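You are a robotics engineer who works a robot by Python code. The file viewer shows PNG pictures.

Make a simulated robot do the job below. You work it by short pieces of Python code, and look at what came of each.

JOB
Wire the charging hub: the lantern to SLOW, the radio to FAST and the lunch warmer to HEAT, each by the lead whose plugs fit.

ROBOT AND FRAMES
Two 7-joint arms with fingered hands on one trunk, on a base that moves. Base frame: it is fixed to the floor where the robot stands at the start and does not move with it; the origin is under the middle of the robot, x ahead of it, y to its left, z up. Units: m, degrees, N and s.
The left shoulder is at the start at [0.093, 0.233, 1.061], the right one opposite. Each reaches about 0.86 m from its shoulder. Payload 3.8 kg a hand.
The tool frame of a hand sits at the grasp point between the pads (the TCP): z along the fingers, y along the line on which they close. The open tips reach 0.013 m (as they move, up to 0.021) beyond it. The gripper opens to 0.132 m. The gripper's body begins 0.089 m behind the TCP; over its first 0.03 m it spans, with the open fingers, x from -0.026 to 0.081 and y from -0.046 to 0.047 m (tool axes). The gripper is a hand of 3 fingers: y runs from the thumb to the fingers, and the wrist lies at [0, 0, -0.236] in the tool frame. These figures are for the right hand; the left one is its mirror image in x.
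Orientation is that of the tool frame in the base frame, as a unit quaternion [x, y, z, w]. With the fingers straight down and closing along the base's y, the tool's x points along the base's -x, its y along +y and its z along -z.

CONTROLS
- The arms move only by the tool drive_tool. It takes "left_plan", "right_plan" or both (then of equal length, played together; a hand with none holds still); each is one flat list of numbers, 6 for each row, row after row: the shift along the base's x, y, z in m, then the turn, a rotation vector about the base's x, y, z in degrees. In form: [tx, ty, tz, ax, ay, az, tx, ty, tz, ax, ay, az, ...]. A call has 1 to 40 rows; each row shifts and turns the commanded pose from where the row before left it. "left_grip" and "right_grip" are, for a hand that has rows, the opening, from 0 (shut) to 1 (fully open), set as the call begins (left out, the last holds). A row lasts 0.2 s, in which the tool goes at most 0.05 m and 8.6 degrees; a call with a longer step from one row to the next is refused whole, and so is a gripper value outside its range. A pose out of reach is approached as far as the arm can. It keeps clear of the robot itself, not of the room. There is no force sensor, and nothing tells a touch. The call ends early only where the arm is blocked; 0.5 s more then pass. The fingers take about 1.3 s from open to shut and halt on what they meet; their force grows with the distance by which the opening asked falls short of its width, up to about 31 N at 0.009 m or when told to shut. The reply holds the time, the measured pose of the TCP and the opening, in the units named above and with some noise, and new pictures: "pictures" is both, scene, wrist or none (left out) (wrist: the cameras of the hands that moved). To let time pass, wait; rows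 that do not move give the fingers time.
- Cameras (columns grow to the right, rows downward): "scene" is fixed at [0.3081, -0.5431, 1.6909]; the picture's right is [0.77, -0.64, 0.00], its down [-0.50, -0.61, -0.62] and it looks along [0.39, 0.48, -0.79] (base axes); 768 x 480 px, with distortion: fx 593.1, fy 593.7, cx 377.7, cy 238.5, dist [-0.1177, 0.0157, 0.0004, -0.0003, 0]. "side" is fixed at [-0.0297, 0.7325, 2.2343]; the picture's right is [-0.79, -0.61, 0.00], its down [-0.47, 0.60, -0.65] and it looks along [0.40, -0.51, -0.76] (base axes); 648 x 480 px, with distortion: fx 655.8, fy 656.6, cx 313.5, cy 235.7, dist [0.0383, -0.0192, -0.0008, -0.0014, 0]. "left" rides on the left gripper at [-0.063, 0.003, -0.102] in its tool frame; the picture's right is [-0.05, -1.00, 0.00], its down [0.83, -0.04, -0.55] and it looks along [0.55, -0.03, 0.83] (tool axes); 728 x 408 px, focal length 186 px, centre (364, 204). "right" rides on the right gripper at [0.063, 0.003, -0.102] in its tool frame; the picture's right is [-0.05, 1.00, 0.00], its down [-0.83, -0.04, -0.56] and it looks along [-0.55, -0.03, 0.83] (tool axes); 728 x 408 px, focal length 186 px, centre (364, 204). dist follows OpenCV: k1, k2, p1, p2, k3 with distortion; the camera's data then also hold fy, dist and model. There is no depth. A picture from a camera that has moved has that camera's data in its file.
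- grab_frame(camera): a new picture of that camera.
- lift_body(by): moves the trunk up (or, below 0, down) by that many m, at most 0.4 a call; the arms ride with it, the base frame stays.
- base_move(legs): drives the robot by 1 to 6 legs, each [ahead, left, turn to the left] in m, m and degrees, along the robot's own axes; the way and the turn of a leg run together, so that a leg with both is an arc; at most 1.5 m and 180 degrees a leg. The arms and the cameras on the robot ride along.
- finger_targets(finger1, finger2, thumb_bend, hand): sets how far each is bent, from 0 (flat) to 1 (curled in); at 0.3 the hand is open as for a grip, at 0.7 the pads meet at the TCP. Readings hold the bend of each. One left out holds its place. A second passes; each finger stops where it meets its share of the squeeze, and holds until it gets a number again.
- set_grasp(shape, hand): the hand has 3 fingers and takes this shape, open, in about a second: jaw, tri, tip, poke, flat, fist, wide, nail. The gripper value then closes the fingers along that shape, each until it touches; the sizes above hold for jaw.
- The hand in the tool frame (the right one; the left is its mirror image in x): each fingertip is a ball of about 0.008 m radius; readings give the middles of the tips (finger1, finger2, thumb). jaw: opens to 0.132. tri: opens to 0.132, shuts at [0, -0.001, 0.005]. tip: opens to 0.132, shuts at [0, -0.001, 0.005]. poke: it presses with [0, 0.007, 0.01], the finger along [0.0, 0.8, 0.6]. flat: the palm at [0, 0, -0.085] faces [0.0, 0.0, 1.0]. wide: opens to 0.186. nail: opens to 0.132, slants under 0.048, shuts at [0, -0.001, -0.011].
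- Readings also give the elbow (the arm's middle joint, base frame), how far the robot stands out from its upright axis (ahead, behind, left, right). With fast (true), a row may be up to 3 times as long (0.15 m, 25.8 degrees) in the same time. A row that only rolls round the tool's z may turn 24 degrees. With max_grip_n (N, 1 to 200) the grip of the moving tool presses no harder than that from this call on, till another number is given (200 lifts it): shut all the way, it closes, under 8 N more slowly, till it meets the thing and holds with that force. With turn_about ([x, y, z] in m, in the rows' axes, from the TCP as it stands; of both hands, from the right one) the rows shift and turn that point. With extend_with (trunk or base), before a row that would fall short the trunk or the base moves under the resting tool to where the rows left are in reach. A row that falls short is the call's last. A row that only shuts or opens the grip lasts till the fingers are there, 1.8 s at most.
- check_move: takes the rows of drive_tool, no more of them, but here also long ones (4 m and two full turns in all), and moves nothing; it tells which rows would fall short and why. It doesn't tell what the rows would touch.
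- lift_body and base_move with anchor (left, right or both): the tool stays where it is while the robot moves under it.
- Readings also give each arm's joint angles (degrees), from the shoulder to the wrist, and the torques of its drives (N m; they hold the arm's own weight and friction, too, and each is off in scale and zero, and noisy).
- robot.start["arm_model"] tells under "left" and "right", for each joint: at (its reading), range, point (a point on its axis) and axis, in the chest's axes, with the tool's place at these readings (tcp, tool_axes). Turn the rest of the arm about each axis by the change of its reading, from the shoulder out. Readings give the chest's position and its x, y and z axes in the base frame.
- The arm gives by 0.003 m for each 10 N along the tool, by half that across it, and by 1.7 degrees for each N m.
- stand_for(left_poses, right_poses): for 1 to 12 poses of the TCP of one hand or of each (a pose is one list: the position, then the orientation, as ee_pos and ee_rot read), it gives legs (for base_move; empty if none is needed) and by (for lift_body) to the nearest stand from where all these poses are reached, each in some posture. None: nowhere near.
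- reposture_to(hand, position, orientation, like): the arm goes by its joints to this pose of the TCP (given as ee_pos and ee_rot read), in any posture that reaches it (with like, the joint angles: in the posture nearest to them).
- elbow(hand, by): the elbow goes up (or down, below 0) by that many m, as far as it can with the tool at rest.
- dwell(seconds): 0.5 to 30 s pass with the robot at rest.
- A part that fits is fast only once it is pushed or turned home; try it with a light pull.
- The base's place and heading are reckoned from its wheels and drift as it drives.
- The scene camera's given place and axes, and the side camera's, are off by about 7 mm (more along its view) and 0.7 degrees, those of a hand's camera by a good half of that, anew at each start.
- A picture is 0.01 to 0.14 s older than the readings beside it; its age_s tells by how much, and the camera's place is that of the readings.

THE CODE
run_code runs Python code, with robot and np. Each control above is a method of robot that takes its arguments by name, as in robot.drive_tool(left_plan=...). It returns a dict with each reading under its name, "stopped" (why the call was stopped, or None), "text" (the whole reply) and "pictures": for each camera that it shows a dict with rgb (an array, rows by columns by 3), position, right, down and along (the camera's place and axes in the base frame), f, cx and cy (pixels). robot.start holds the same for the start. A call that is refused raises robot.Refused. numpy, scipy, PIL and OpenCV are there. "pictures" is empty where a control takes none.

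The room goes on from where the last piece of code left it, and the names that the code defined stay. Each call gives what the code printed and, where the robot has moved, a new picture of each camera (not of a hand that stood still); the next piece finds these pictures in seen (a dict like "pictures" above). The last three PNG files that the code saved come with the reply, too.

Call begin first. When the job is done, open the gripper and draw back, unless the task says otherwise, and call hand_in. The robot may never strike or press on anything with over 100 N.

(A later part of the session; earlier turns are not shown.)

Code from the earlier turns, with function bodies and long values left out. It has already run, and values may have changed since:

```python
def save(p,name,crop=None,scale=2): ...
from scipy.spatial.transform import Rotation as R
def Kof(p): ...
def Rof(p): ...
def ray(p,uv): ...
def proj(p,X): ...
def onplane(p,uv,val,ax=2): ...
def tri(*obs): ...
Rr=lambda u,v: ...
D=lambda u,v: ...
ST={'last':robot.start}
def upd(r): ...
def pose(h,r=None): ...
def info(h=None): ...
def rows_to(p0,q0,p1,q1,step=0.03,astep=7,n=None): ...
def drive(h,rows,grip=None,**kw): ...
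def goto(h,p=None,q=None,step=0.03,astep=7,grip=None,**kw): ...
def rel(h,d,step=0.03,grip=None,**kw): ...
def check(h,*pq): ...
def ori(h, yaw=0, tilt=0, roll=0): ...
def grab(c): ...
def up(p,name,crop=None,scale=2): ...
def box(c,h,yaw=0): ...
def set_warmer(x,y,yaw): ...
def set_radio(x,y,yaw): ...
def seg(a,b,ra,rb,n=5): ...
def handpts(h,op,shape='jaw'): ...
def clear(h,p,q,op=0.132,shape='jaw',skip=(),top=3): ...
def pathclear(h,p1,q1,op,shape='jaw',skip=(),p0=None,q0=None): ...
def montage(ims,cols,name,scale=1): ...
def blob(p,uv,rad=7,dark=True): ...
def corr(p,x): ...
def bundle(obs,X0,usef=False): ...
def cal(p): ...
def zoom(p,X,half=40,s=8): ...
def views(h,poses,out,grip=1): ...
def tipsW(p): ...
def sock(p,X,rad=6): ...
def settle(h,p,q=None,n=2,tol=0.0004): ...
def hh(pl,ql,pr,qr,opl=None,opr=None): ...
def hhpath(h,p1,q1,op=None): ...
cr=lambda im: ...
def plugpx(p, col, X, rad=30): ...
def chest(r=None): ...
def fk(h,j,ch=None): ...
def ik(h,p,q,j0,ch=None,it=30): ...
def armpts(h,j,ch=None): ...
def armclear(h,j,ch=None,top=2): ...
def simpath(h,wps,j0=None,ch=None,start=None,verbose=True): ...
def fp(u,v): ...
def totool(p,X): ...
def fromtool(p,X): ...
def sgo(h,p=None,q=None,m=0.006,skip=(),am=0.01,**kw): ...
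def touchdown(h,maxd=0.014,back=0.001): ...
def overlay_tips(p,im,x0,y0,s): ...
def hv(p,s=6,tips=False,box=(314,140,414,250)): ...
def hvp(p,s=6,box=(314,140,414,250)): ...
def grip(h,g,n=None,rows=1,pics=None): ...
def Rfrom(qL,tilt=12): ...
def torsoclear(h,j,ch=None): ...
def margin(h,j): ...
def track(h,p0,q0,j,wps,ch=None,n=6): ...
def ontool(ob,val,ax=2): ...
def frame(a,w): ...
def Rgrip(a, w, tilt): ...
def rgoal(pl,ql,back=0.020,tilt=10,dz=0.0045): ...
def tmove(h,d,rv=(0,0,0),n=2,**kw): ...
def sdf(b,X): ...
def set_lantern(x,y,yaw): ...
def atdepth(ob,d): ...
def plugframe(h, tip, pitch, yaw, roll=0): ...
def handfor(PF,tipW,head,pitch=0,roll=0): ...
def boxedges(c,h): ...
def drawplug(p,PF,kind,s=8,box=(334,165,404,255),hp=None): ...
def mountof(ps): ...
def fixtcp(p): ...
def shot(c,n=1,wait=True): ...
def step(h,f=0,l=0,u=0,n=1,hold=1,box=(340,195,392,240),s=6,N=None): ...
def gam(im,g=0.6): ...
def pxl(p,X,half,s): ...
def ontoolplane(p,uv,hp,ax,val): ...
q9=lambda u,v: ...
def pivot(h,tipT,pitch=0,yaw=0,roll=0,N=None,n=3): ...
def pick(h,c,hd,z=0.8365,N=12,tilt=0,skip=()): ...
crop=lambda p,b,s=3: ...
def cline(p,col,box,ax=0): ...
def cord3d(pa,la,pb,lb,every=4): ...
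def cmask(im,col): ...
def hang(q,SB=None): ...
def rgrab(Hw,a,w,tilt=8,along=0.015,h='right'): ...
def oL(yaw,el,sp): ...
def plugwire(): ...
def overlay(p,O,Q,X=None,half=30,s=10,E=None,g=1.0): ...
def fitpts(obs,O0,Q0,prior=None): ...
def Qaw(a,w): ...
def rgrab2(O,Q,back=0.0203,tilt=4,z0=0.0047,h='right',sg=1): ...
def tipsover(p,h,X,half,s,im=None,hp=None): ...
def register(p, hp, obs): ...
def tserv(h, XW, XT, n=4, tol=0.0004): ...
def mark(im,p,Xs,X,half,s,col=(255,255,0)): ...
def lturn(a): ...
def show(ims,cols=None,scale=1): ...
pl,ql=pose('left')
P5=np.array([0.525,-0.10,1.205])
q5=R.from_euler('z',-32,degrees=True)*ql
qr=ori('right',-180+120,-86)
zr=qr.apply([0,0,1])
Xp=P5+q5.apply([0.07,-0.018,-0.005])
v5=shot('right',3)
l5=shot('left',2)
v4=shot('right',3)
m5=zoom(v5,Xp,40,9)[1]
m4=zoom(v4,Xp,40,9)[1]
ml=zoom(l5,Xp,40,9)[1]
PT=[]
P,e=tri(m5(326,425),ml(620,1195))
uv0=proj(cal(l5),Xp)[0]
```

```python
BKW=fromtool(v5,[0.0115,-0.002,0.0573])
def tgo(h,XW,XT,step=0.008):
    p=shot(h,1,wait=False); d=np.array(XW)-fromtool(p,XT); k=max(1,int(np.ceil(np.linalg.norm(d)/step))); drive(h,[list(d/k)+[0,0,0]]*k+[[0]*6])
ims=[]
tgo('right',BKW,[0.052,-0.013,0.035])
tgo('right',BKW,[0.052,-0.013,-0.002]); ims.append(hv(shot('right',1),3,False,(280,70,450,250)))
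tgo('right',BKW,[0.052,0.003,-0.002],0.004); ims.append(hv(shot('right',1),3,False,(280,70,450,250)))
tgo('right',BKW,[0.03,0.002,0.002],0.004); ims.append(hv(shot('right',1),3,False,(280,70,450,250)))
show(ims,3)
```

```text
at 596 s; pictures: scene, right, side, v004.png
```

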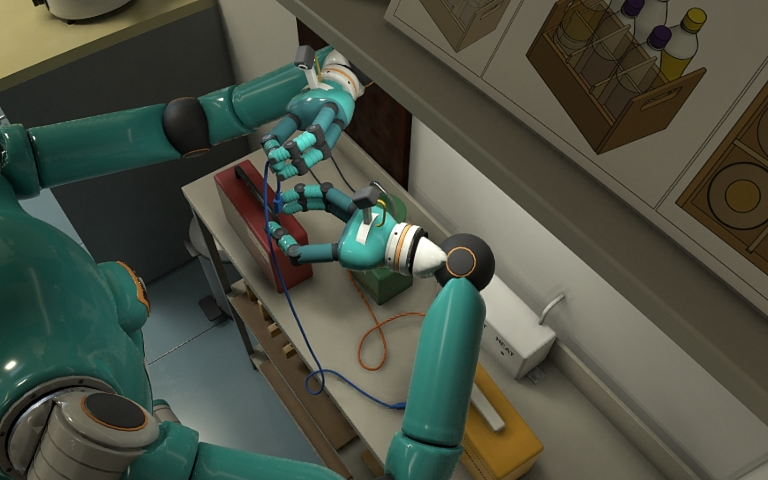

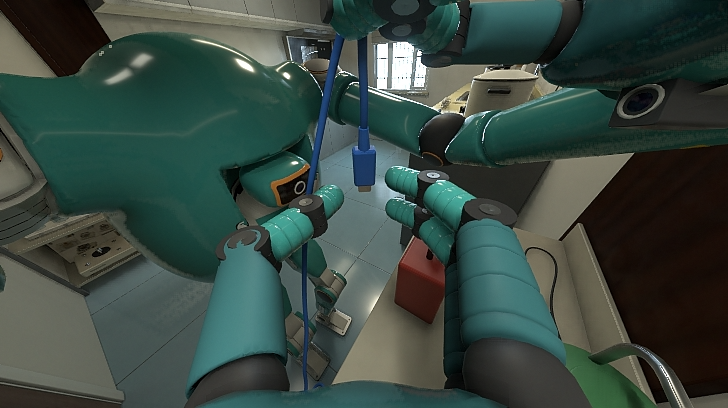

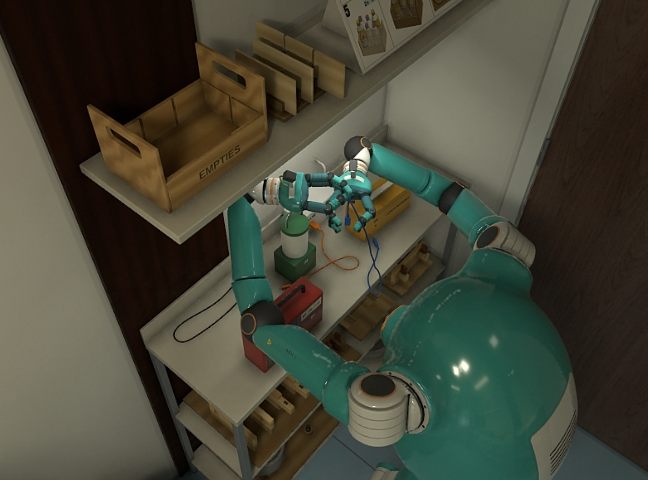

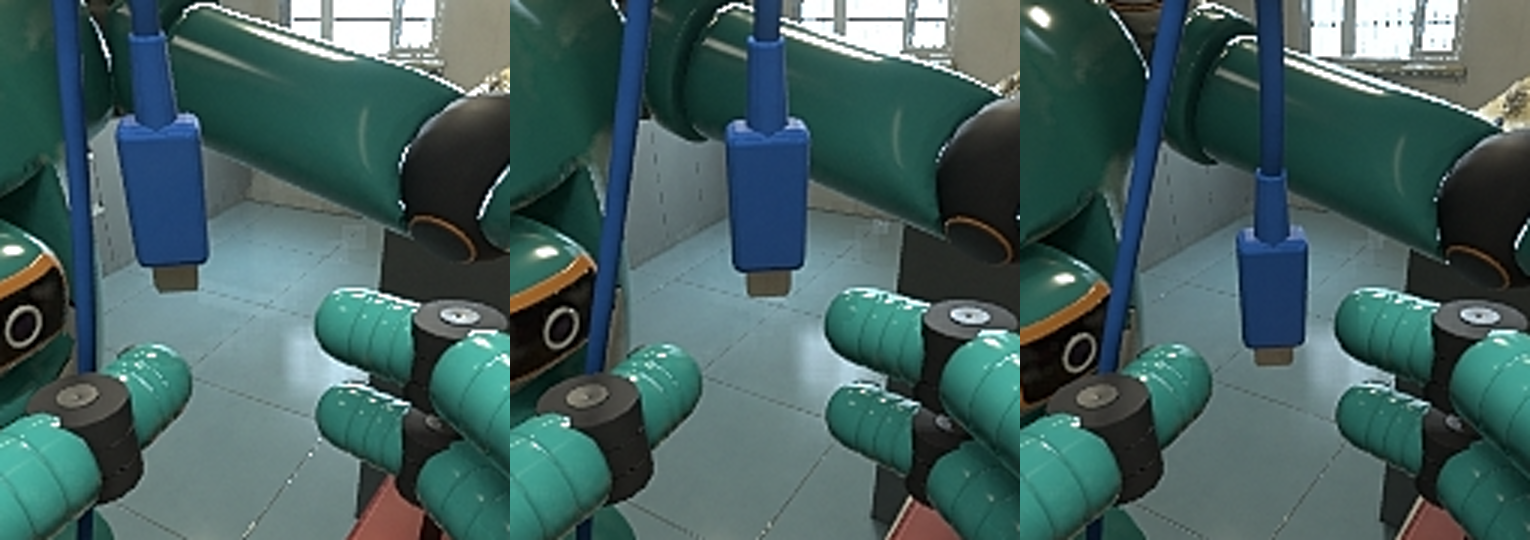

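```python
v4=shot('right',3)
tgo('right',BKW,[0.007,0.001,0.0045],0.004)
v5=shot('right',3); l5=shot('left',3)
X=BKW+[0,0,-0.008]
show([zoom(v4,X,32,12)[0],zoom(v5,X,32,12)[0],zoom(l5,X,48,8)[0]],2)
```

```text
at 600 s; pictures: scene, right, side, v005.png
```

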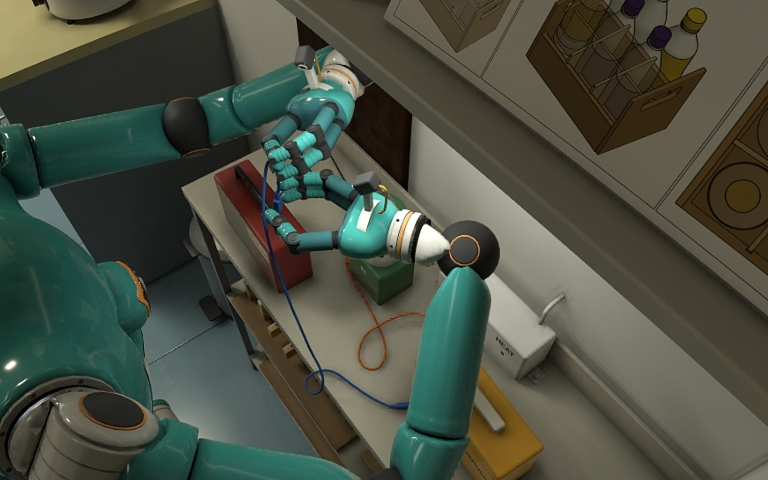

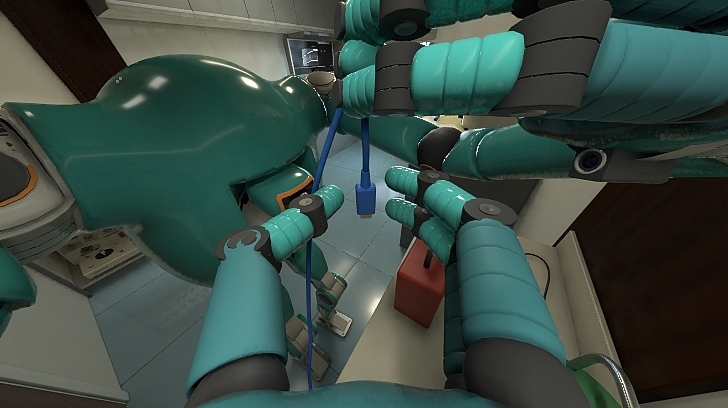

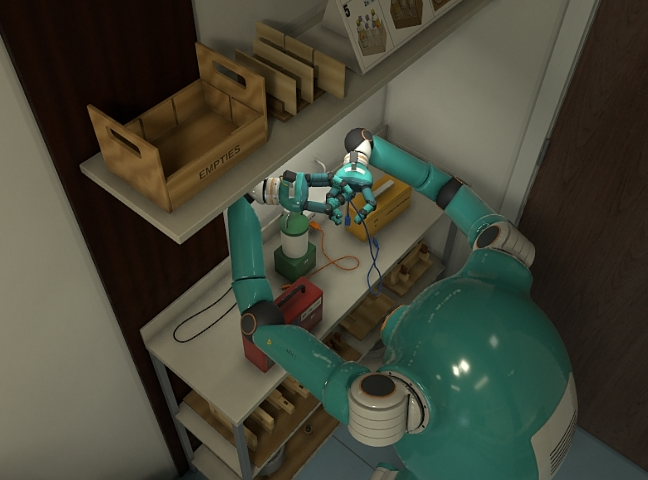

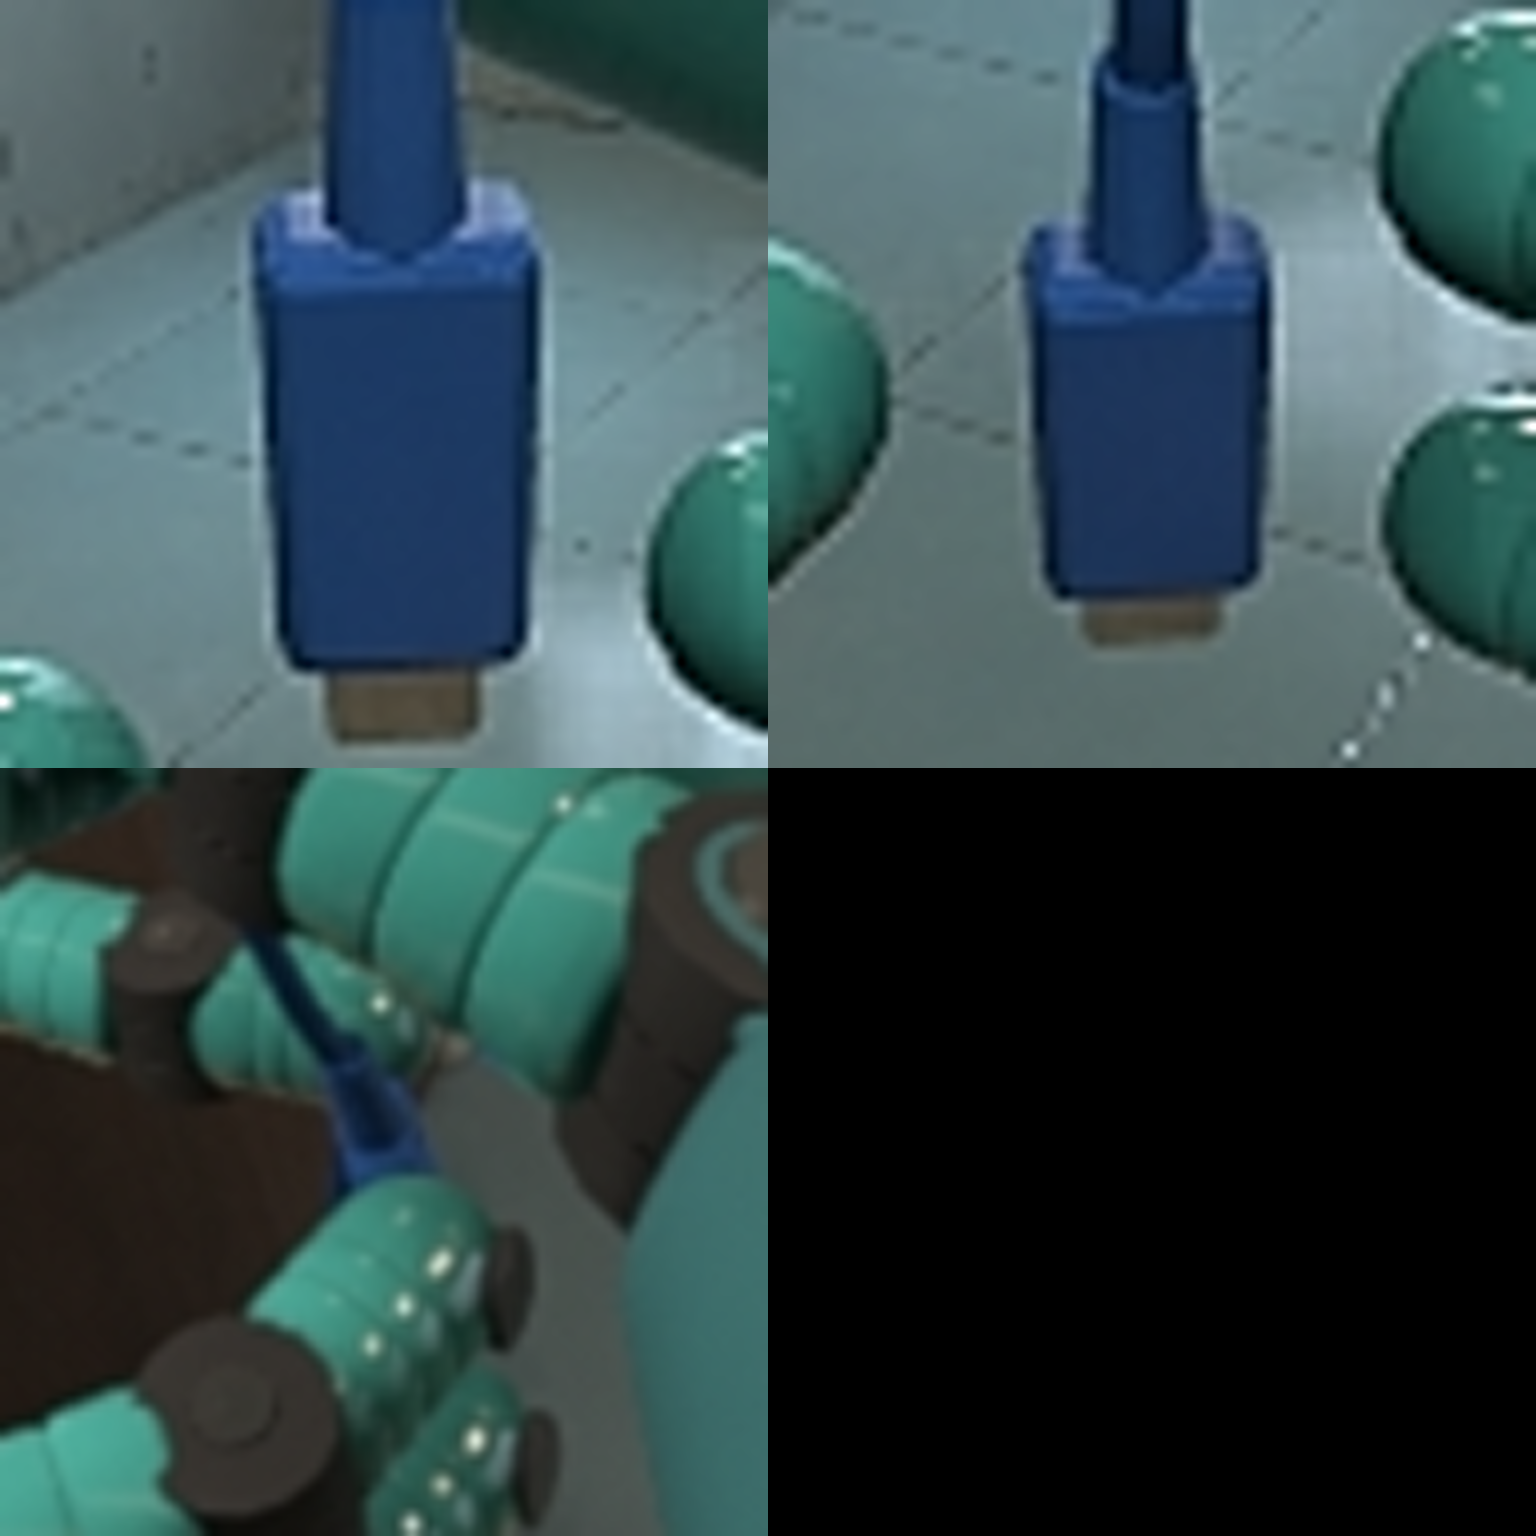

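```python
m4=zoom(v4,X,32,12)[1]; m5=zoom(v5,X,32,12)[1]; ml=zoom(l5,X,48,8)[1]
for a,b in [((398,288),(1150,322)),((398,262),(1150,297)),((396,218),(1148,250)),((405,665),(1153,595)),((405,742),(1153,643))]:
    P,e=tri(m4(*a),m5(*b)); print(totool(v5,P),e)
lc=register(l5,v5,[(ml(420,1255)[1],[0.012,0.0211,0.005],1),(ml(358,1030)[1],[0,-0.022,0.0042],0.7)])
for a,b in [((1146,68),(347,1050)),((1148,250),(383,1135))]:
    P,e=tri(m5(*a),(lc,ml(*b)[1])); print('L',totool(v5,P),e)
```

```text
[0.0053 0.0012 0.0027] [[-0.9, 0.0], [0.8, -0.0]]
[0.0061 0.0013 0.0041] [[-0.9, 0.0], [0.7, -0.0]]
[0.007  0.0012 0.0076] [[-0.9, 0.0], [0.7, -0.0]]
[-0.0165  0.0006  0.0078] [[-0.8, 0.0], [0.7, -0.0]]
[-0.0238  0.0003  0.0126] [[-0.7, 0.0], [0.6, -0.0]]
shift [0.003  0.0002 0.0067] res [-0.1  0.3  0.1 -0.7  0.3  0.   0.7]
L [0.0192 0.0016 0.0025] [[0.7, 0.8], [0.1, -0.8]]
L [0.0078 0.0015 0.0045] [[1.1, 1.1], [0.2, -1.3]]
at 600 s; pictures: none, as the robot has not moved
```

```python
BKW=fromtool(v5,[0.0074,0.0013,0.0053])
pr,qr=pose('right'); rv=qr.apply([0,6,0])
print((R.from_rotvec(rv,degrees=True)*qr).apply([0,0,1]))
drive('right',[[0,0,0]+list(rv/3)]*3+[[0]*6],turn_about=[float(x) for x in qr.apply([0.0074,0,0.0053])])
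v6=tserv('right',BKW,[0.0070,0.0005,0.0043]); l6=shot('left',2)
show([tipsover(v6,'right',X,40,10,mark(zoom(v6,X,40,10)[0],v6,[BKW],X,40,10),hp=v6),zoom(l6,X,50,8)[0]],2)
```

```text
[-0.4976  0.8664  0.0414]
at [ 0.0062 -0.0013  0.0049]
at 606 s; pictures: scene, right, side, v006.png
```

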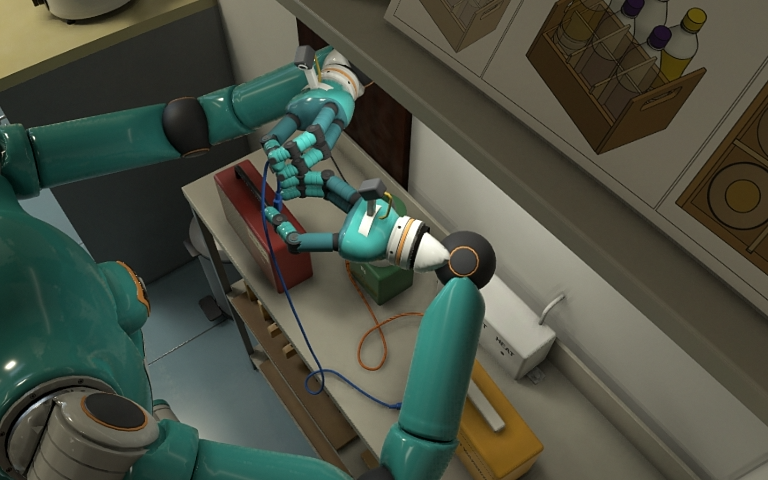

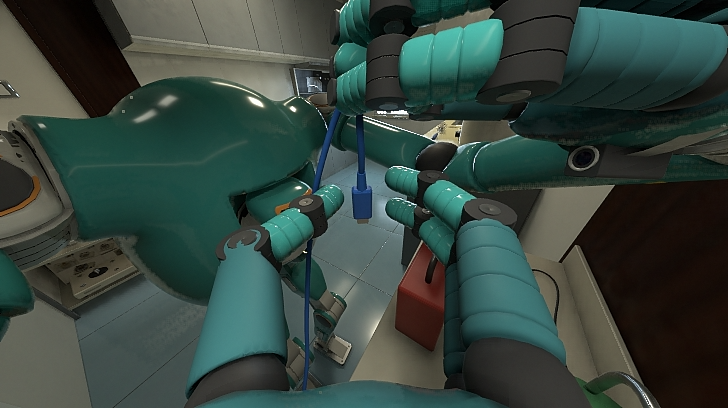

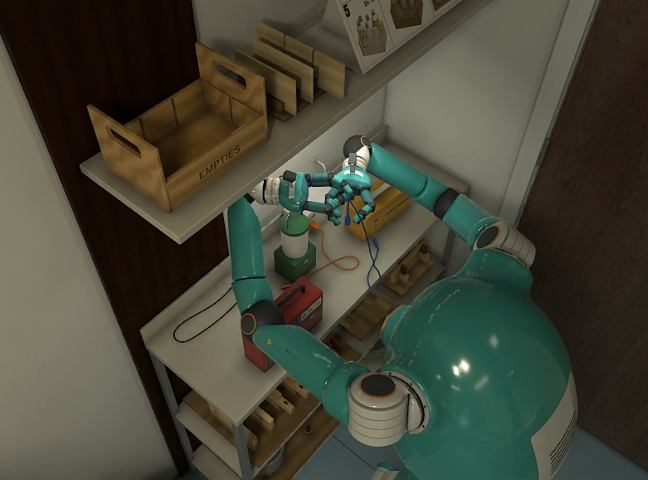

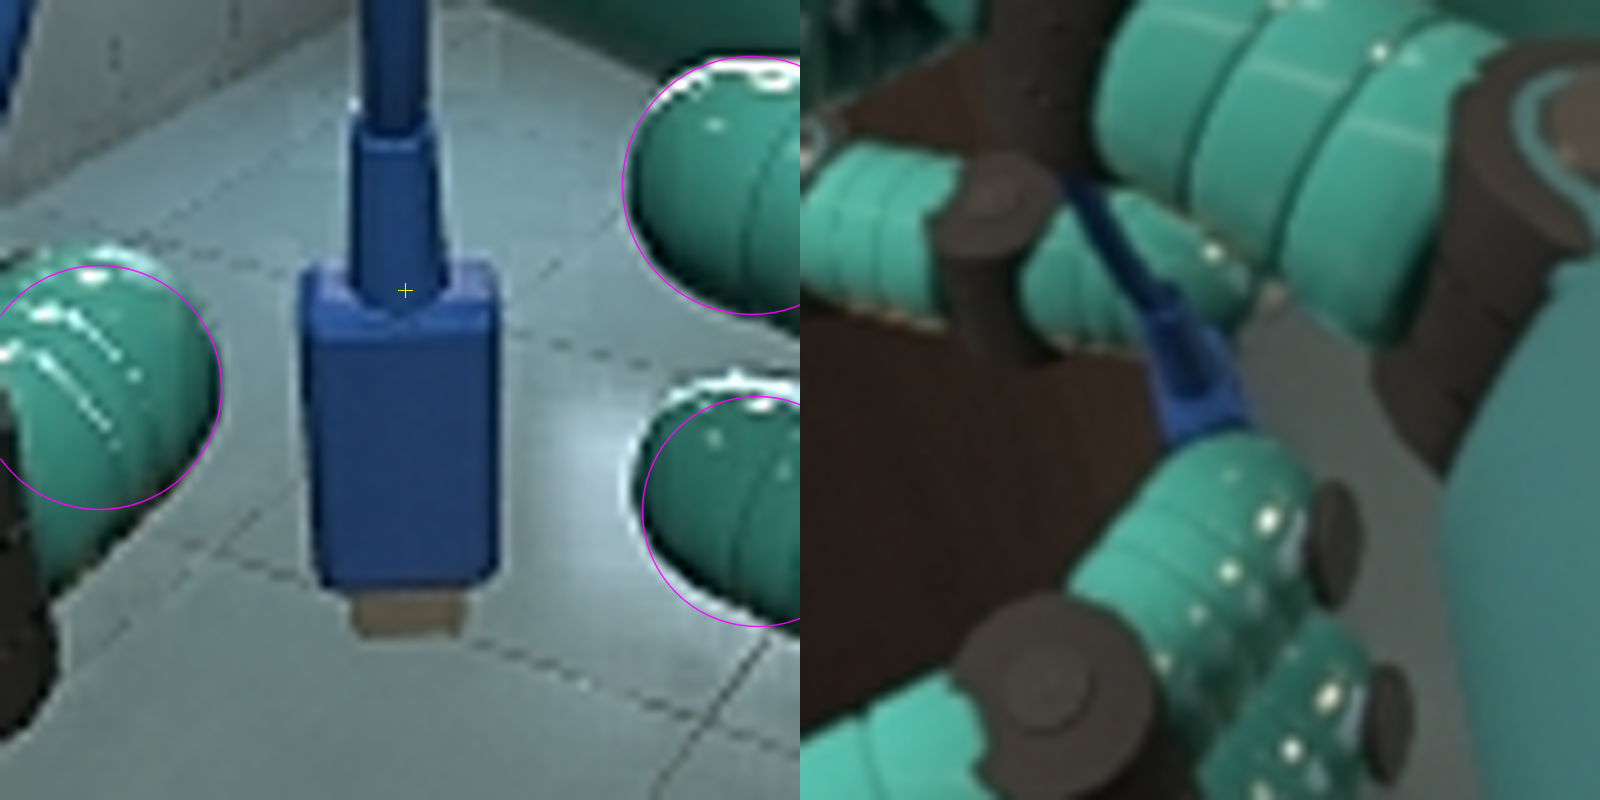

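```python
grip('right',0.135,6)
grip('right',0,6)
vb=shot('right',2); lb_=shot('left',2)
grip('right',0,12)
v7=shot('right',2); l7=shot('left',2)
upd(robot.dwell(seconds=6)); print(ST['last']['right_fingertips'])
v8=shot('right',2); l8=shot('left',2)
show([zoom(p,X,35,8)[0] for p in (vb,v7,v8,lb_,l7,l8)],3)
```

```text
grip 0.0175 [[0.0116, 0.0161, 0.005], [-0.0118, 0.0169, 0.0046], [0.0002, -0.0176, 0.0051]] [0.65, 0.65, 0.65]
grip 0.0074 [[0.0123, 0.011, 0.005], [-0.0115, 0.0132, 0.0051], [0.0002, -0.0122, 0.0033]] [0.68, 0.67, 0.68]
grip 0.0076 [[0.0123, 0.011, 0.005], [-0.0115, 0.0132, 0.0051], [0.0005, -0.011, 0.0038]] [0.69, 0.67, 0.68]
[[0.0123, 0.011, 0.005], [-0.0115, 0.0132, 0.0051], [0.0005, -0.011, 0.0038]]
at 620 s; pictures: scene, right, side, v007.png
```

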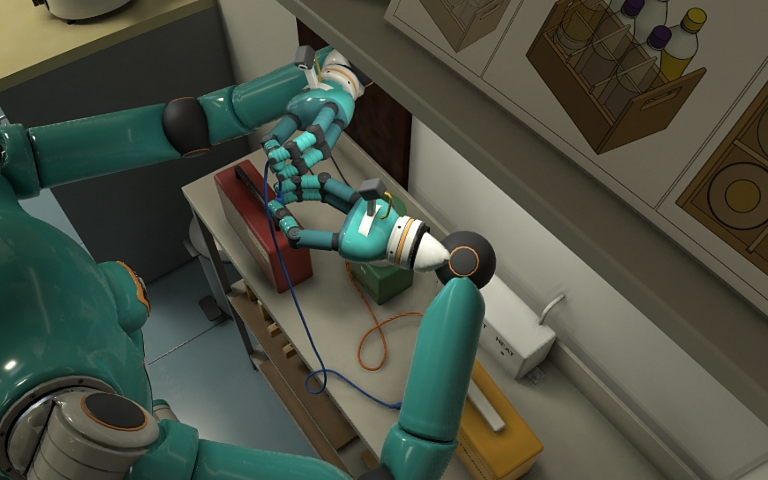

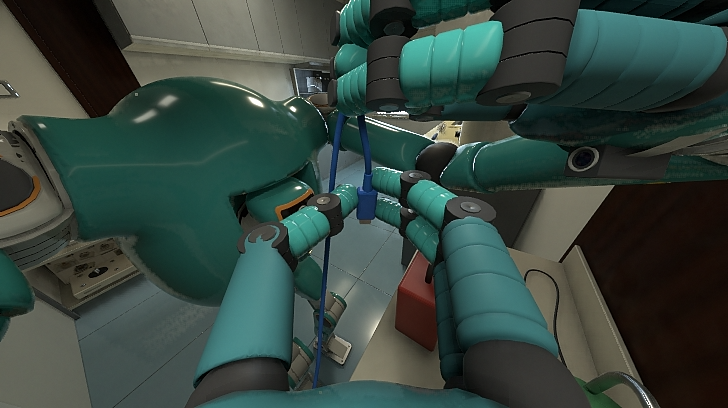

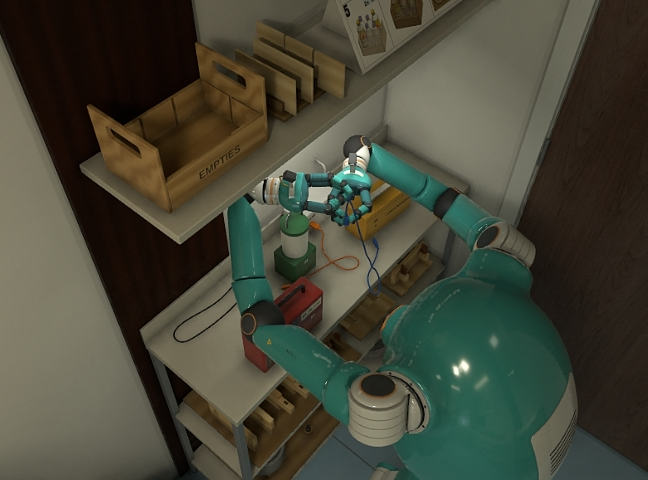

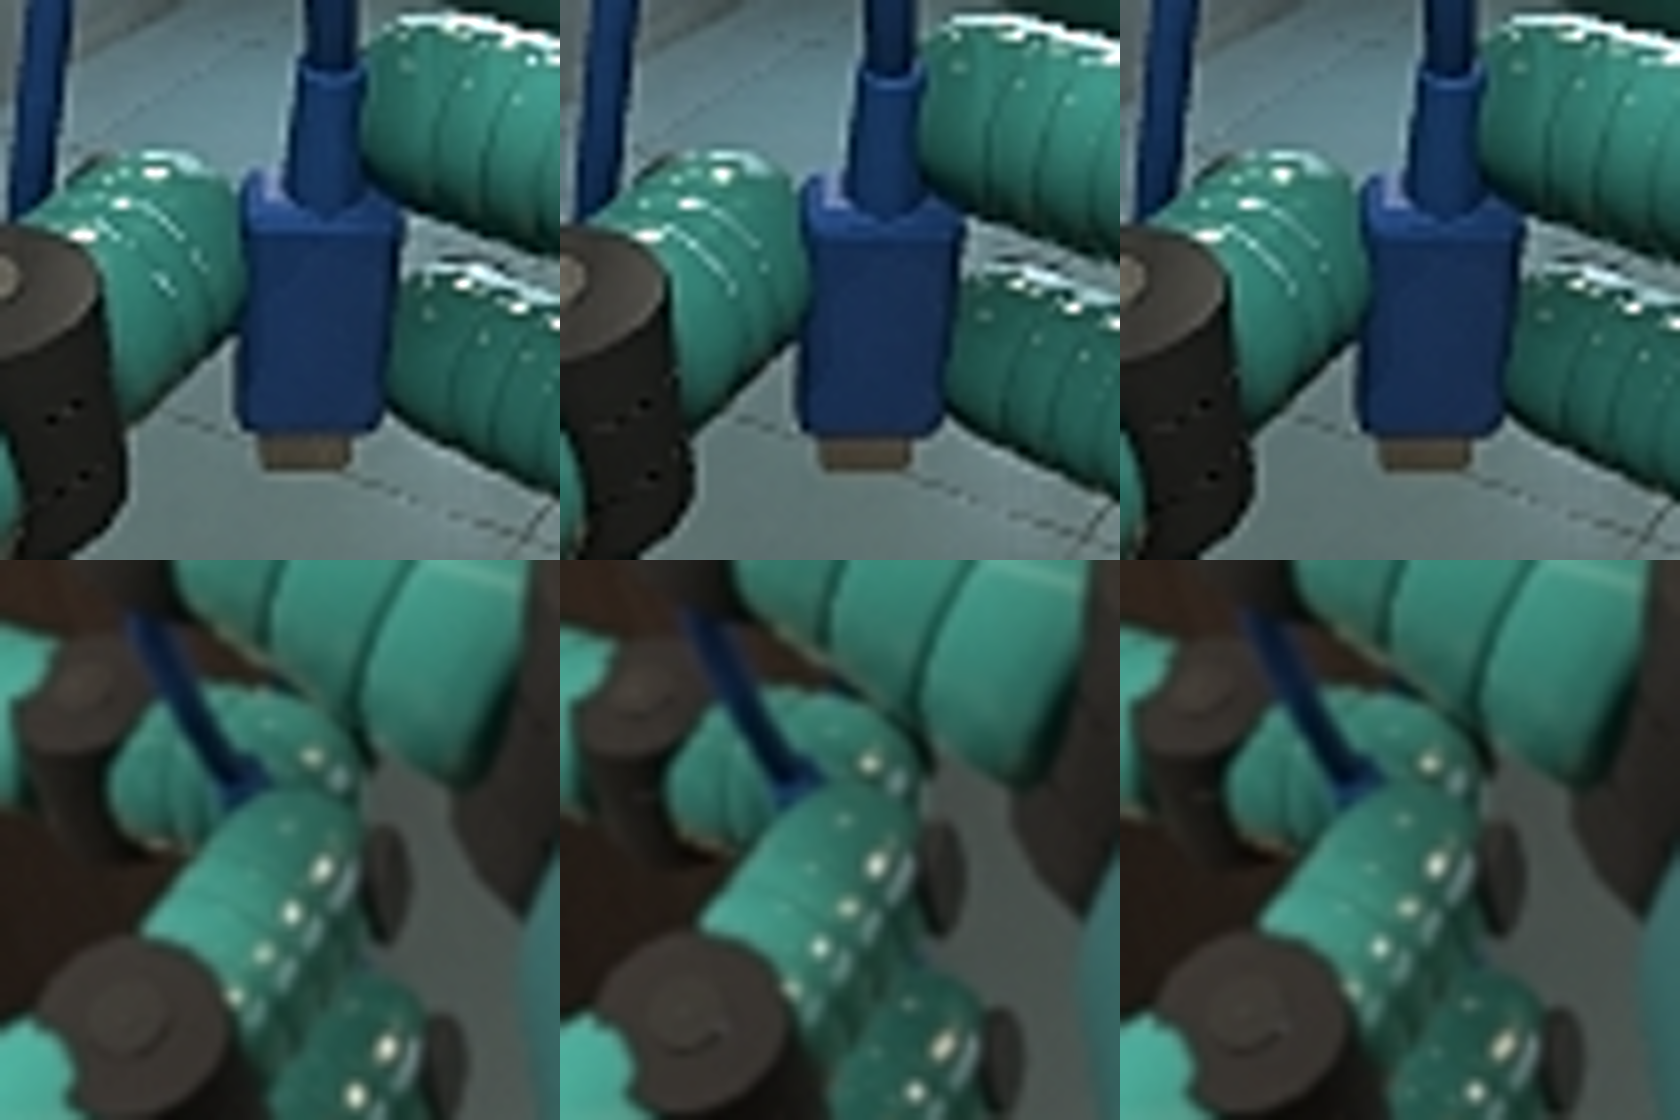

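```python
pl,ql=pose('left'); pr,qr=pose('right')
zl=ql.apply([0,0,1]); yl=ql.apply([0,1,0]); yl[2]=0; yl/=np.linalg.norm(yl)
for b,d,s_ in [(0,0.008,0),(0.02,0.015,0.0),(0.03,0.03,0.01),(0.04,0.05,0.02),(0.04,0.07,0.03),(0.03,0.05,0.03),(0.02,0.05,0.04),(0.02,0.07,0.05),(0.0,0.05,0.05),(0.0,0.07,0.06)]:
    P=pl-b*zl-s_*yl-[0,0,d]
    print(b,d,s_,'hh %.3f'%hh(P,ql,pr,qr,0.02),'%.3f'%hh(P,ql,pr,qr,0.04),'thumb-hinge %.3f'%np.linalg.norm(P+ql.apply([0,-0.02,0])-pr-qr.apply([0.018,0,0.004])),clear('left',P,ql,0.03,top=1),simpath('left',[(P,ql)],verbose=False)[2])
```

```text
0 0.008 0 hh 0.022 0.024 thumb-hinge 0.035 [(0.0415, 'wall')] (0.03, 'rhandle')
0.02 0.015 0.0 hh 0.016 0.017 thumb-hinge 0.034 [(0.0246, 'wall')] (0.029, 'wall')
0.03 0.03 0.01 hh -0.000 0.003 thumb-hinge 0.038 [(0.0216, 'wall')] (0.026, 'rhandle')
0.04 0.05 0.02 hh -0.005 -0.009 thumb-hinge 0.051 [(0.0186, 'wall')] (0.019, 'rhandle')
0.04 0.07 0.03 hh 0.001 -0.005 thumb-hinge 0.064 [(0.024, 'wall')] (0.006, 'rhandle')
0.03 0.05 0.03 hh -0.006 -0.012 thumb-hinge 0.051 [(0.0325, 'wall')] (0.014, 'rhandle')
0.02 0.05 0.04 hh -0.007 -0.012 thumb-hinge 0.054 [(0.0465, 'wall')] (0.011, 'rhandle')
0.02 0.07 0.05 hh 0.000 -0.006 thumb-hinge 0.069 [(0.052, 'wall')] (0.004, 'rhandle')
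0.0 0.05 0.05 hh -0.011 -0.012 thumb-hinge 0.060 [(0.069, 'wall')] (0.007, 'rhandle')
0.0 0.07 0.06 hh -0.001 -0.006 thumb-hinge 0.075 [(0.0745, 'wall')] (-0.0, 'rhandle')
at 620 s; pictures: none, as the robot has not moved
```

```python
q6=R.from_euler('z',45,degrees=True)*ql; P6=pl+[0.002,0,-0.005]
sgo('left',P6,q6,astep=5)
zl=q6.apply([0,0,1]); zl[2]=0
for b,d in [(0.04,0.01),(0.07,0.04),(0.09,0.08)]:
    P=P6-b*zl-[0,0,d]; print(b,d,'hh %.3f'%hh(P,q6,pr,qr,0.035),clear('left',P,q6,0.03,top=1),simpath('left',[(P,q6)],verbose=False)[2])
grip('left',0.22)
a_=shot('right',1)
sgo('left',P6-0.04*zl-[0,0,0.012],q6,step=0.008)
b_=shot('right',1); l8=shot('left',1)
show([a_['rgb'][:300,220:500],b_['rgb'][:300,220:500],l8['rgb'][100:400,220:500]],3,2)
```

```text
0.04 0.01 hh 0.027 [(0.1086, 'shelf')] (0.079, 'radio')
0.07 0.04 hh 0.038 [(0.1074, 'rhandle')] (0.079, 'radio')
0.09 0.08 hh 0.057 [(0.0733, 'rhandle')] (0.07, 'radio')
grip 0.0278 [[-0.0128, 0.0228, 0.0067], [0.0117, 0.0228, 0.006], [0.0004, -0.0237, 0.0035]] [0.61, 0.61, 0.62]
at 628 s; pictures: scene, left, side, v008.png
```

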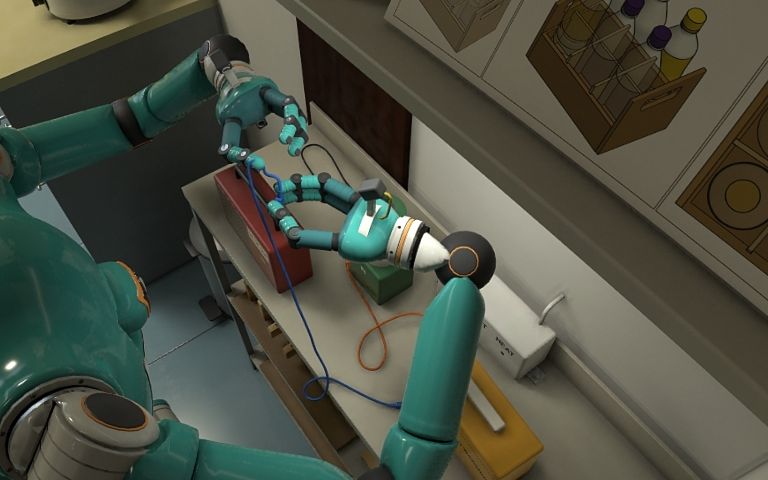

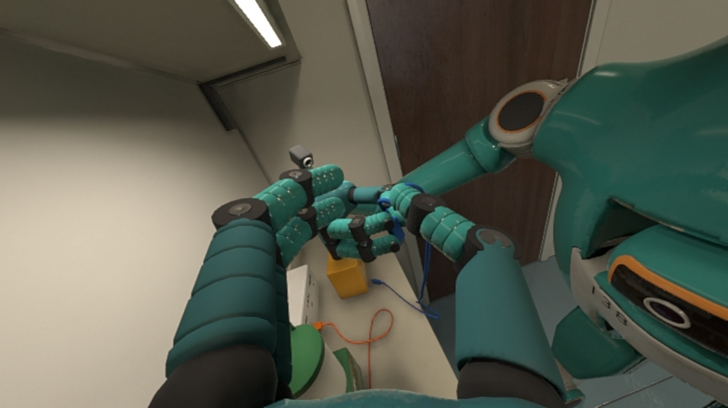

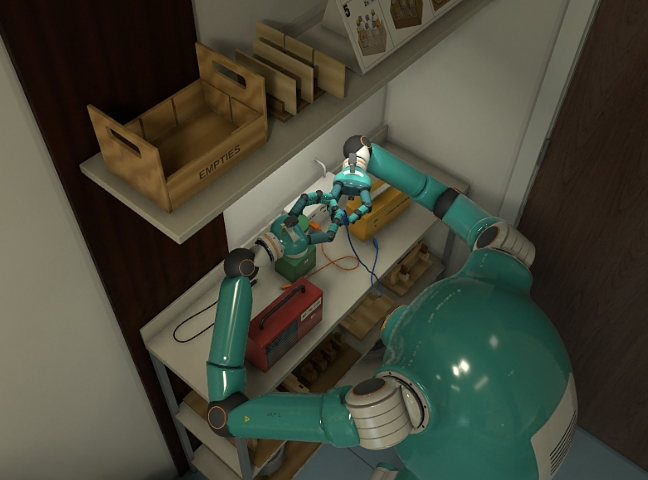

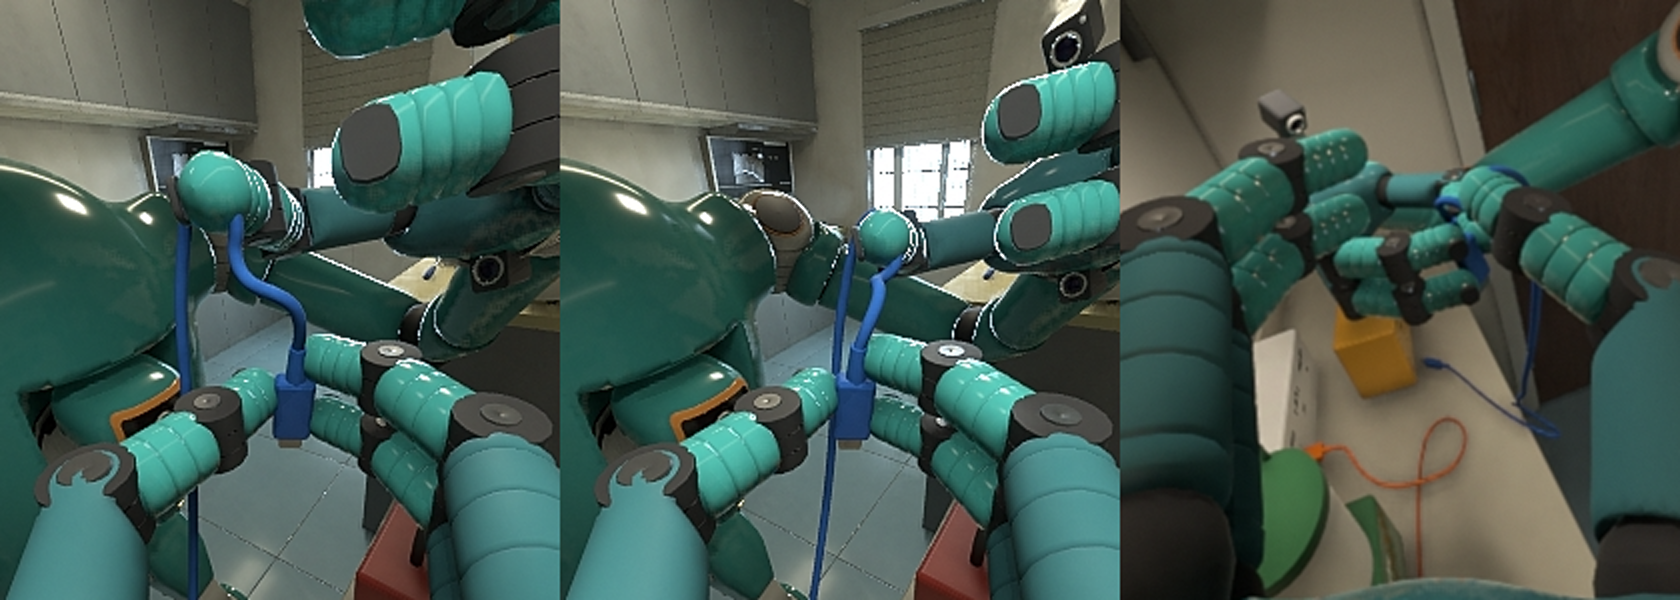

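```python
b_=shot('right',2); l8=shot('left',2); sc=shot('scene',2); sd=shot('side',2)
Xt=pose('left')[0]+q6.apply([0,-0.024,0.003])
show([zoom(b_,Xt,30,12)[0],zoom(l8,Xt,30,12)[0],zoom(sc,Xt,30,12)[0],zoom(a_,P6+q6.apply([0,-0.024,0.003]),45,8)[0]],2)
```

```text
at 630 s; pictures: scene, side, v009.png
```

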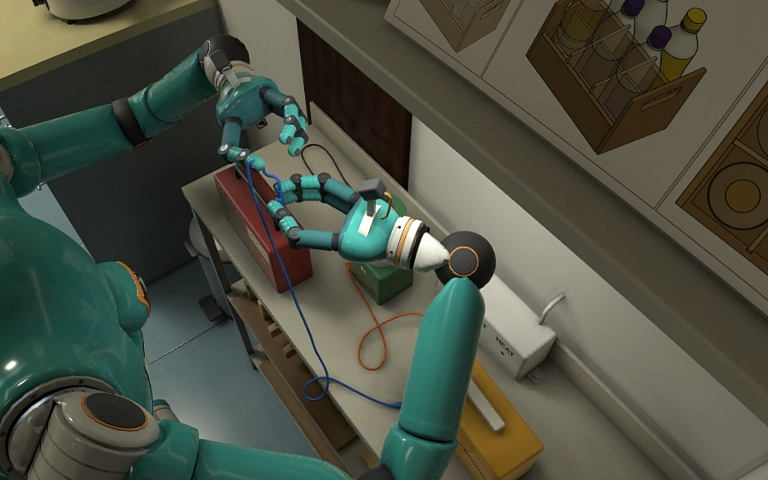

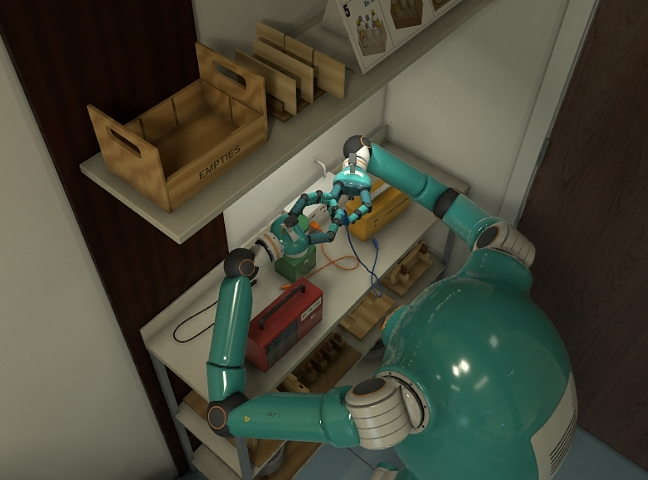

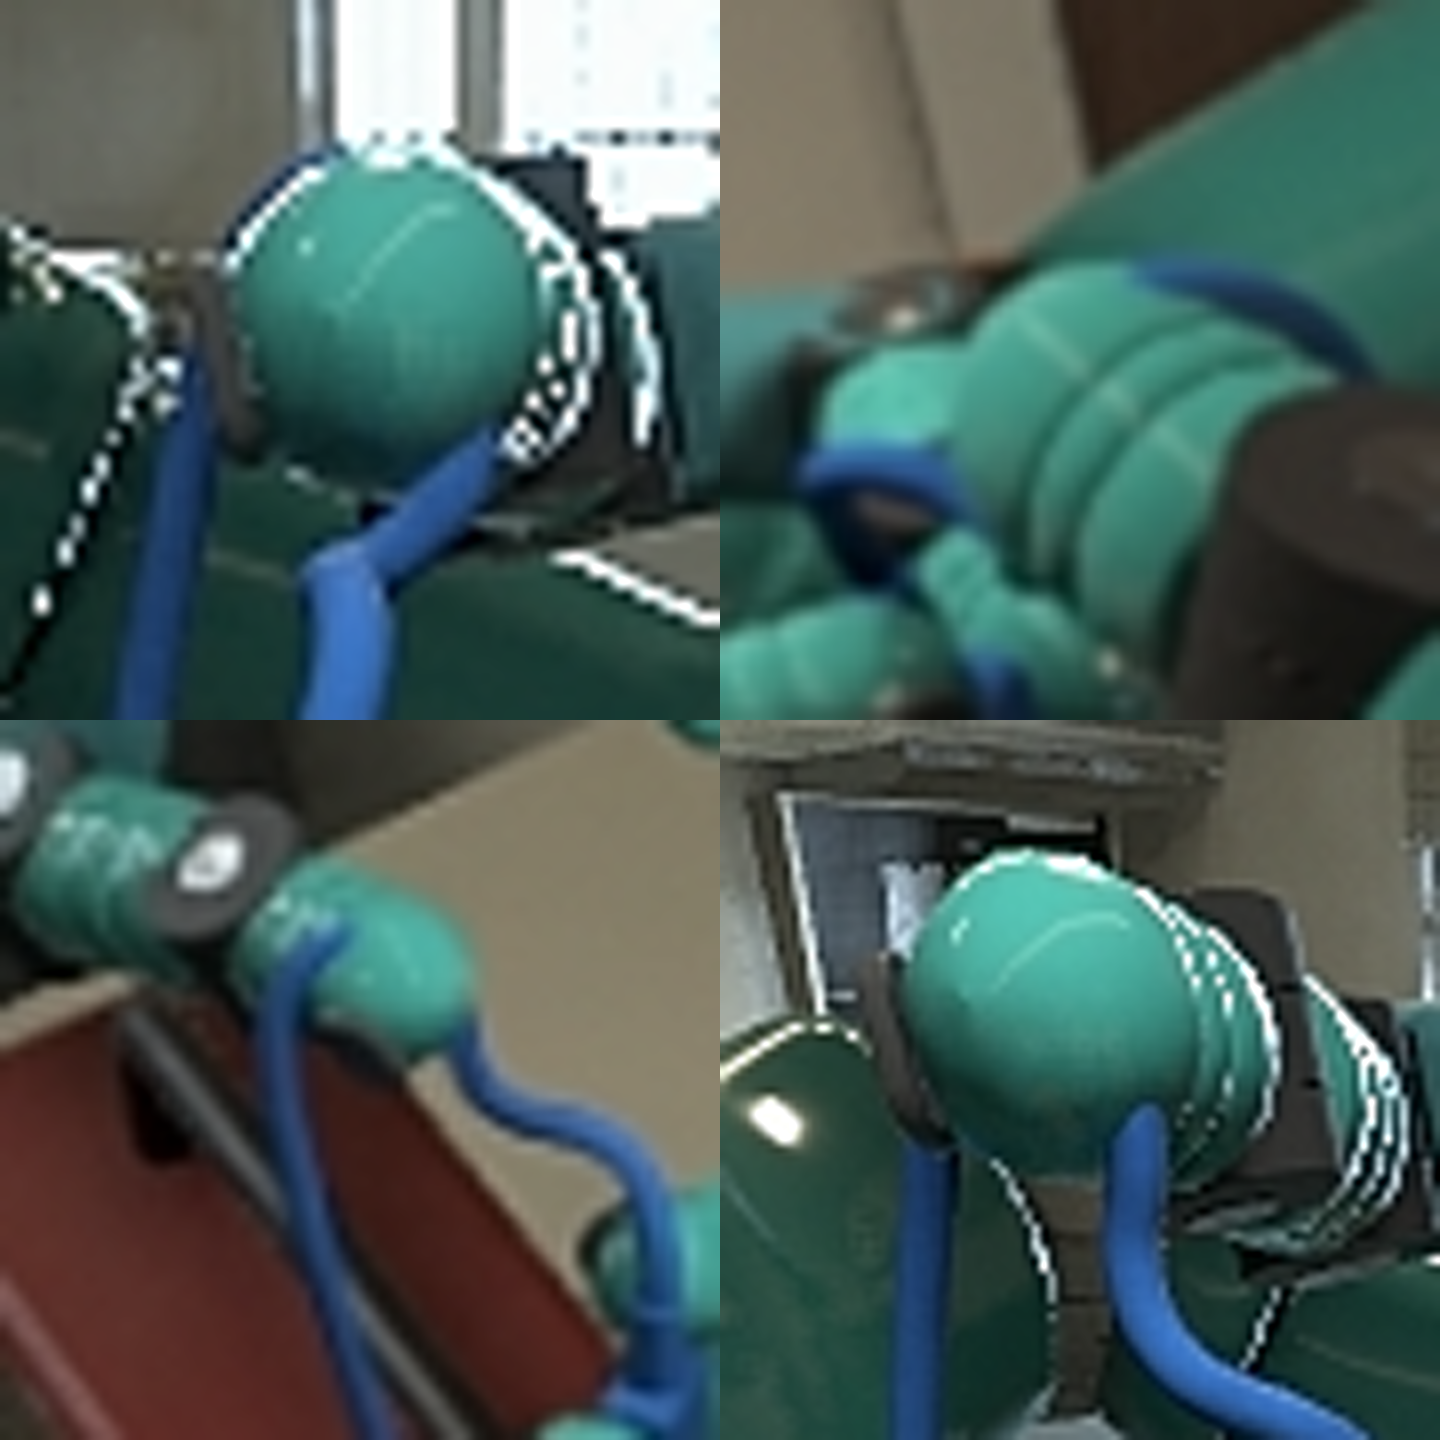

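```python
r=upd(robot.finger_targets(finger1=0.45,finger2=0.45,hand='left')); print(r['left_fingertips'])
dirT=q6.apply([0.3,-0.8,-0.6]); dirT/=np.linalg.norm(dirT)
ims=[]
for i in range(3):
    drive('left',[list(dirT*0.003)+[0,0,0]]*3+[[0]*6])
    b_=shot('right',1); ims.append(b_['rgb'][60:260,260:460]); print(ST['last']['right_fingertips'])
show(ims,3,3)
```

```text
[[-0.0123, 0.0482, 0.0065], [0.0119, 0.0471, 0.006], [0.0, -0.0234, 0.0051]]
[[0.0119, 0.0118, 0.005], [-0.0115, 0.0132, 0.0051], [0.0005, -0.011, 0.0038]]
[[0.0124, 0.0108, 0.0053], [-0.0115, 0.0132, 0.0051], [-0.0002, -0.0118, 0.0028]]
[[0.0122, 0.0119, 0.0055], [-0.0115, 0.0132, 0.0051], [-0.0003, -0.0107, 0.0047]]
at 638 s; pictures: scene, left, side, v010.png
```

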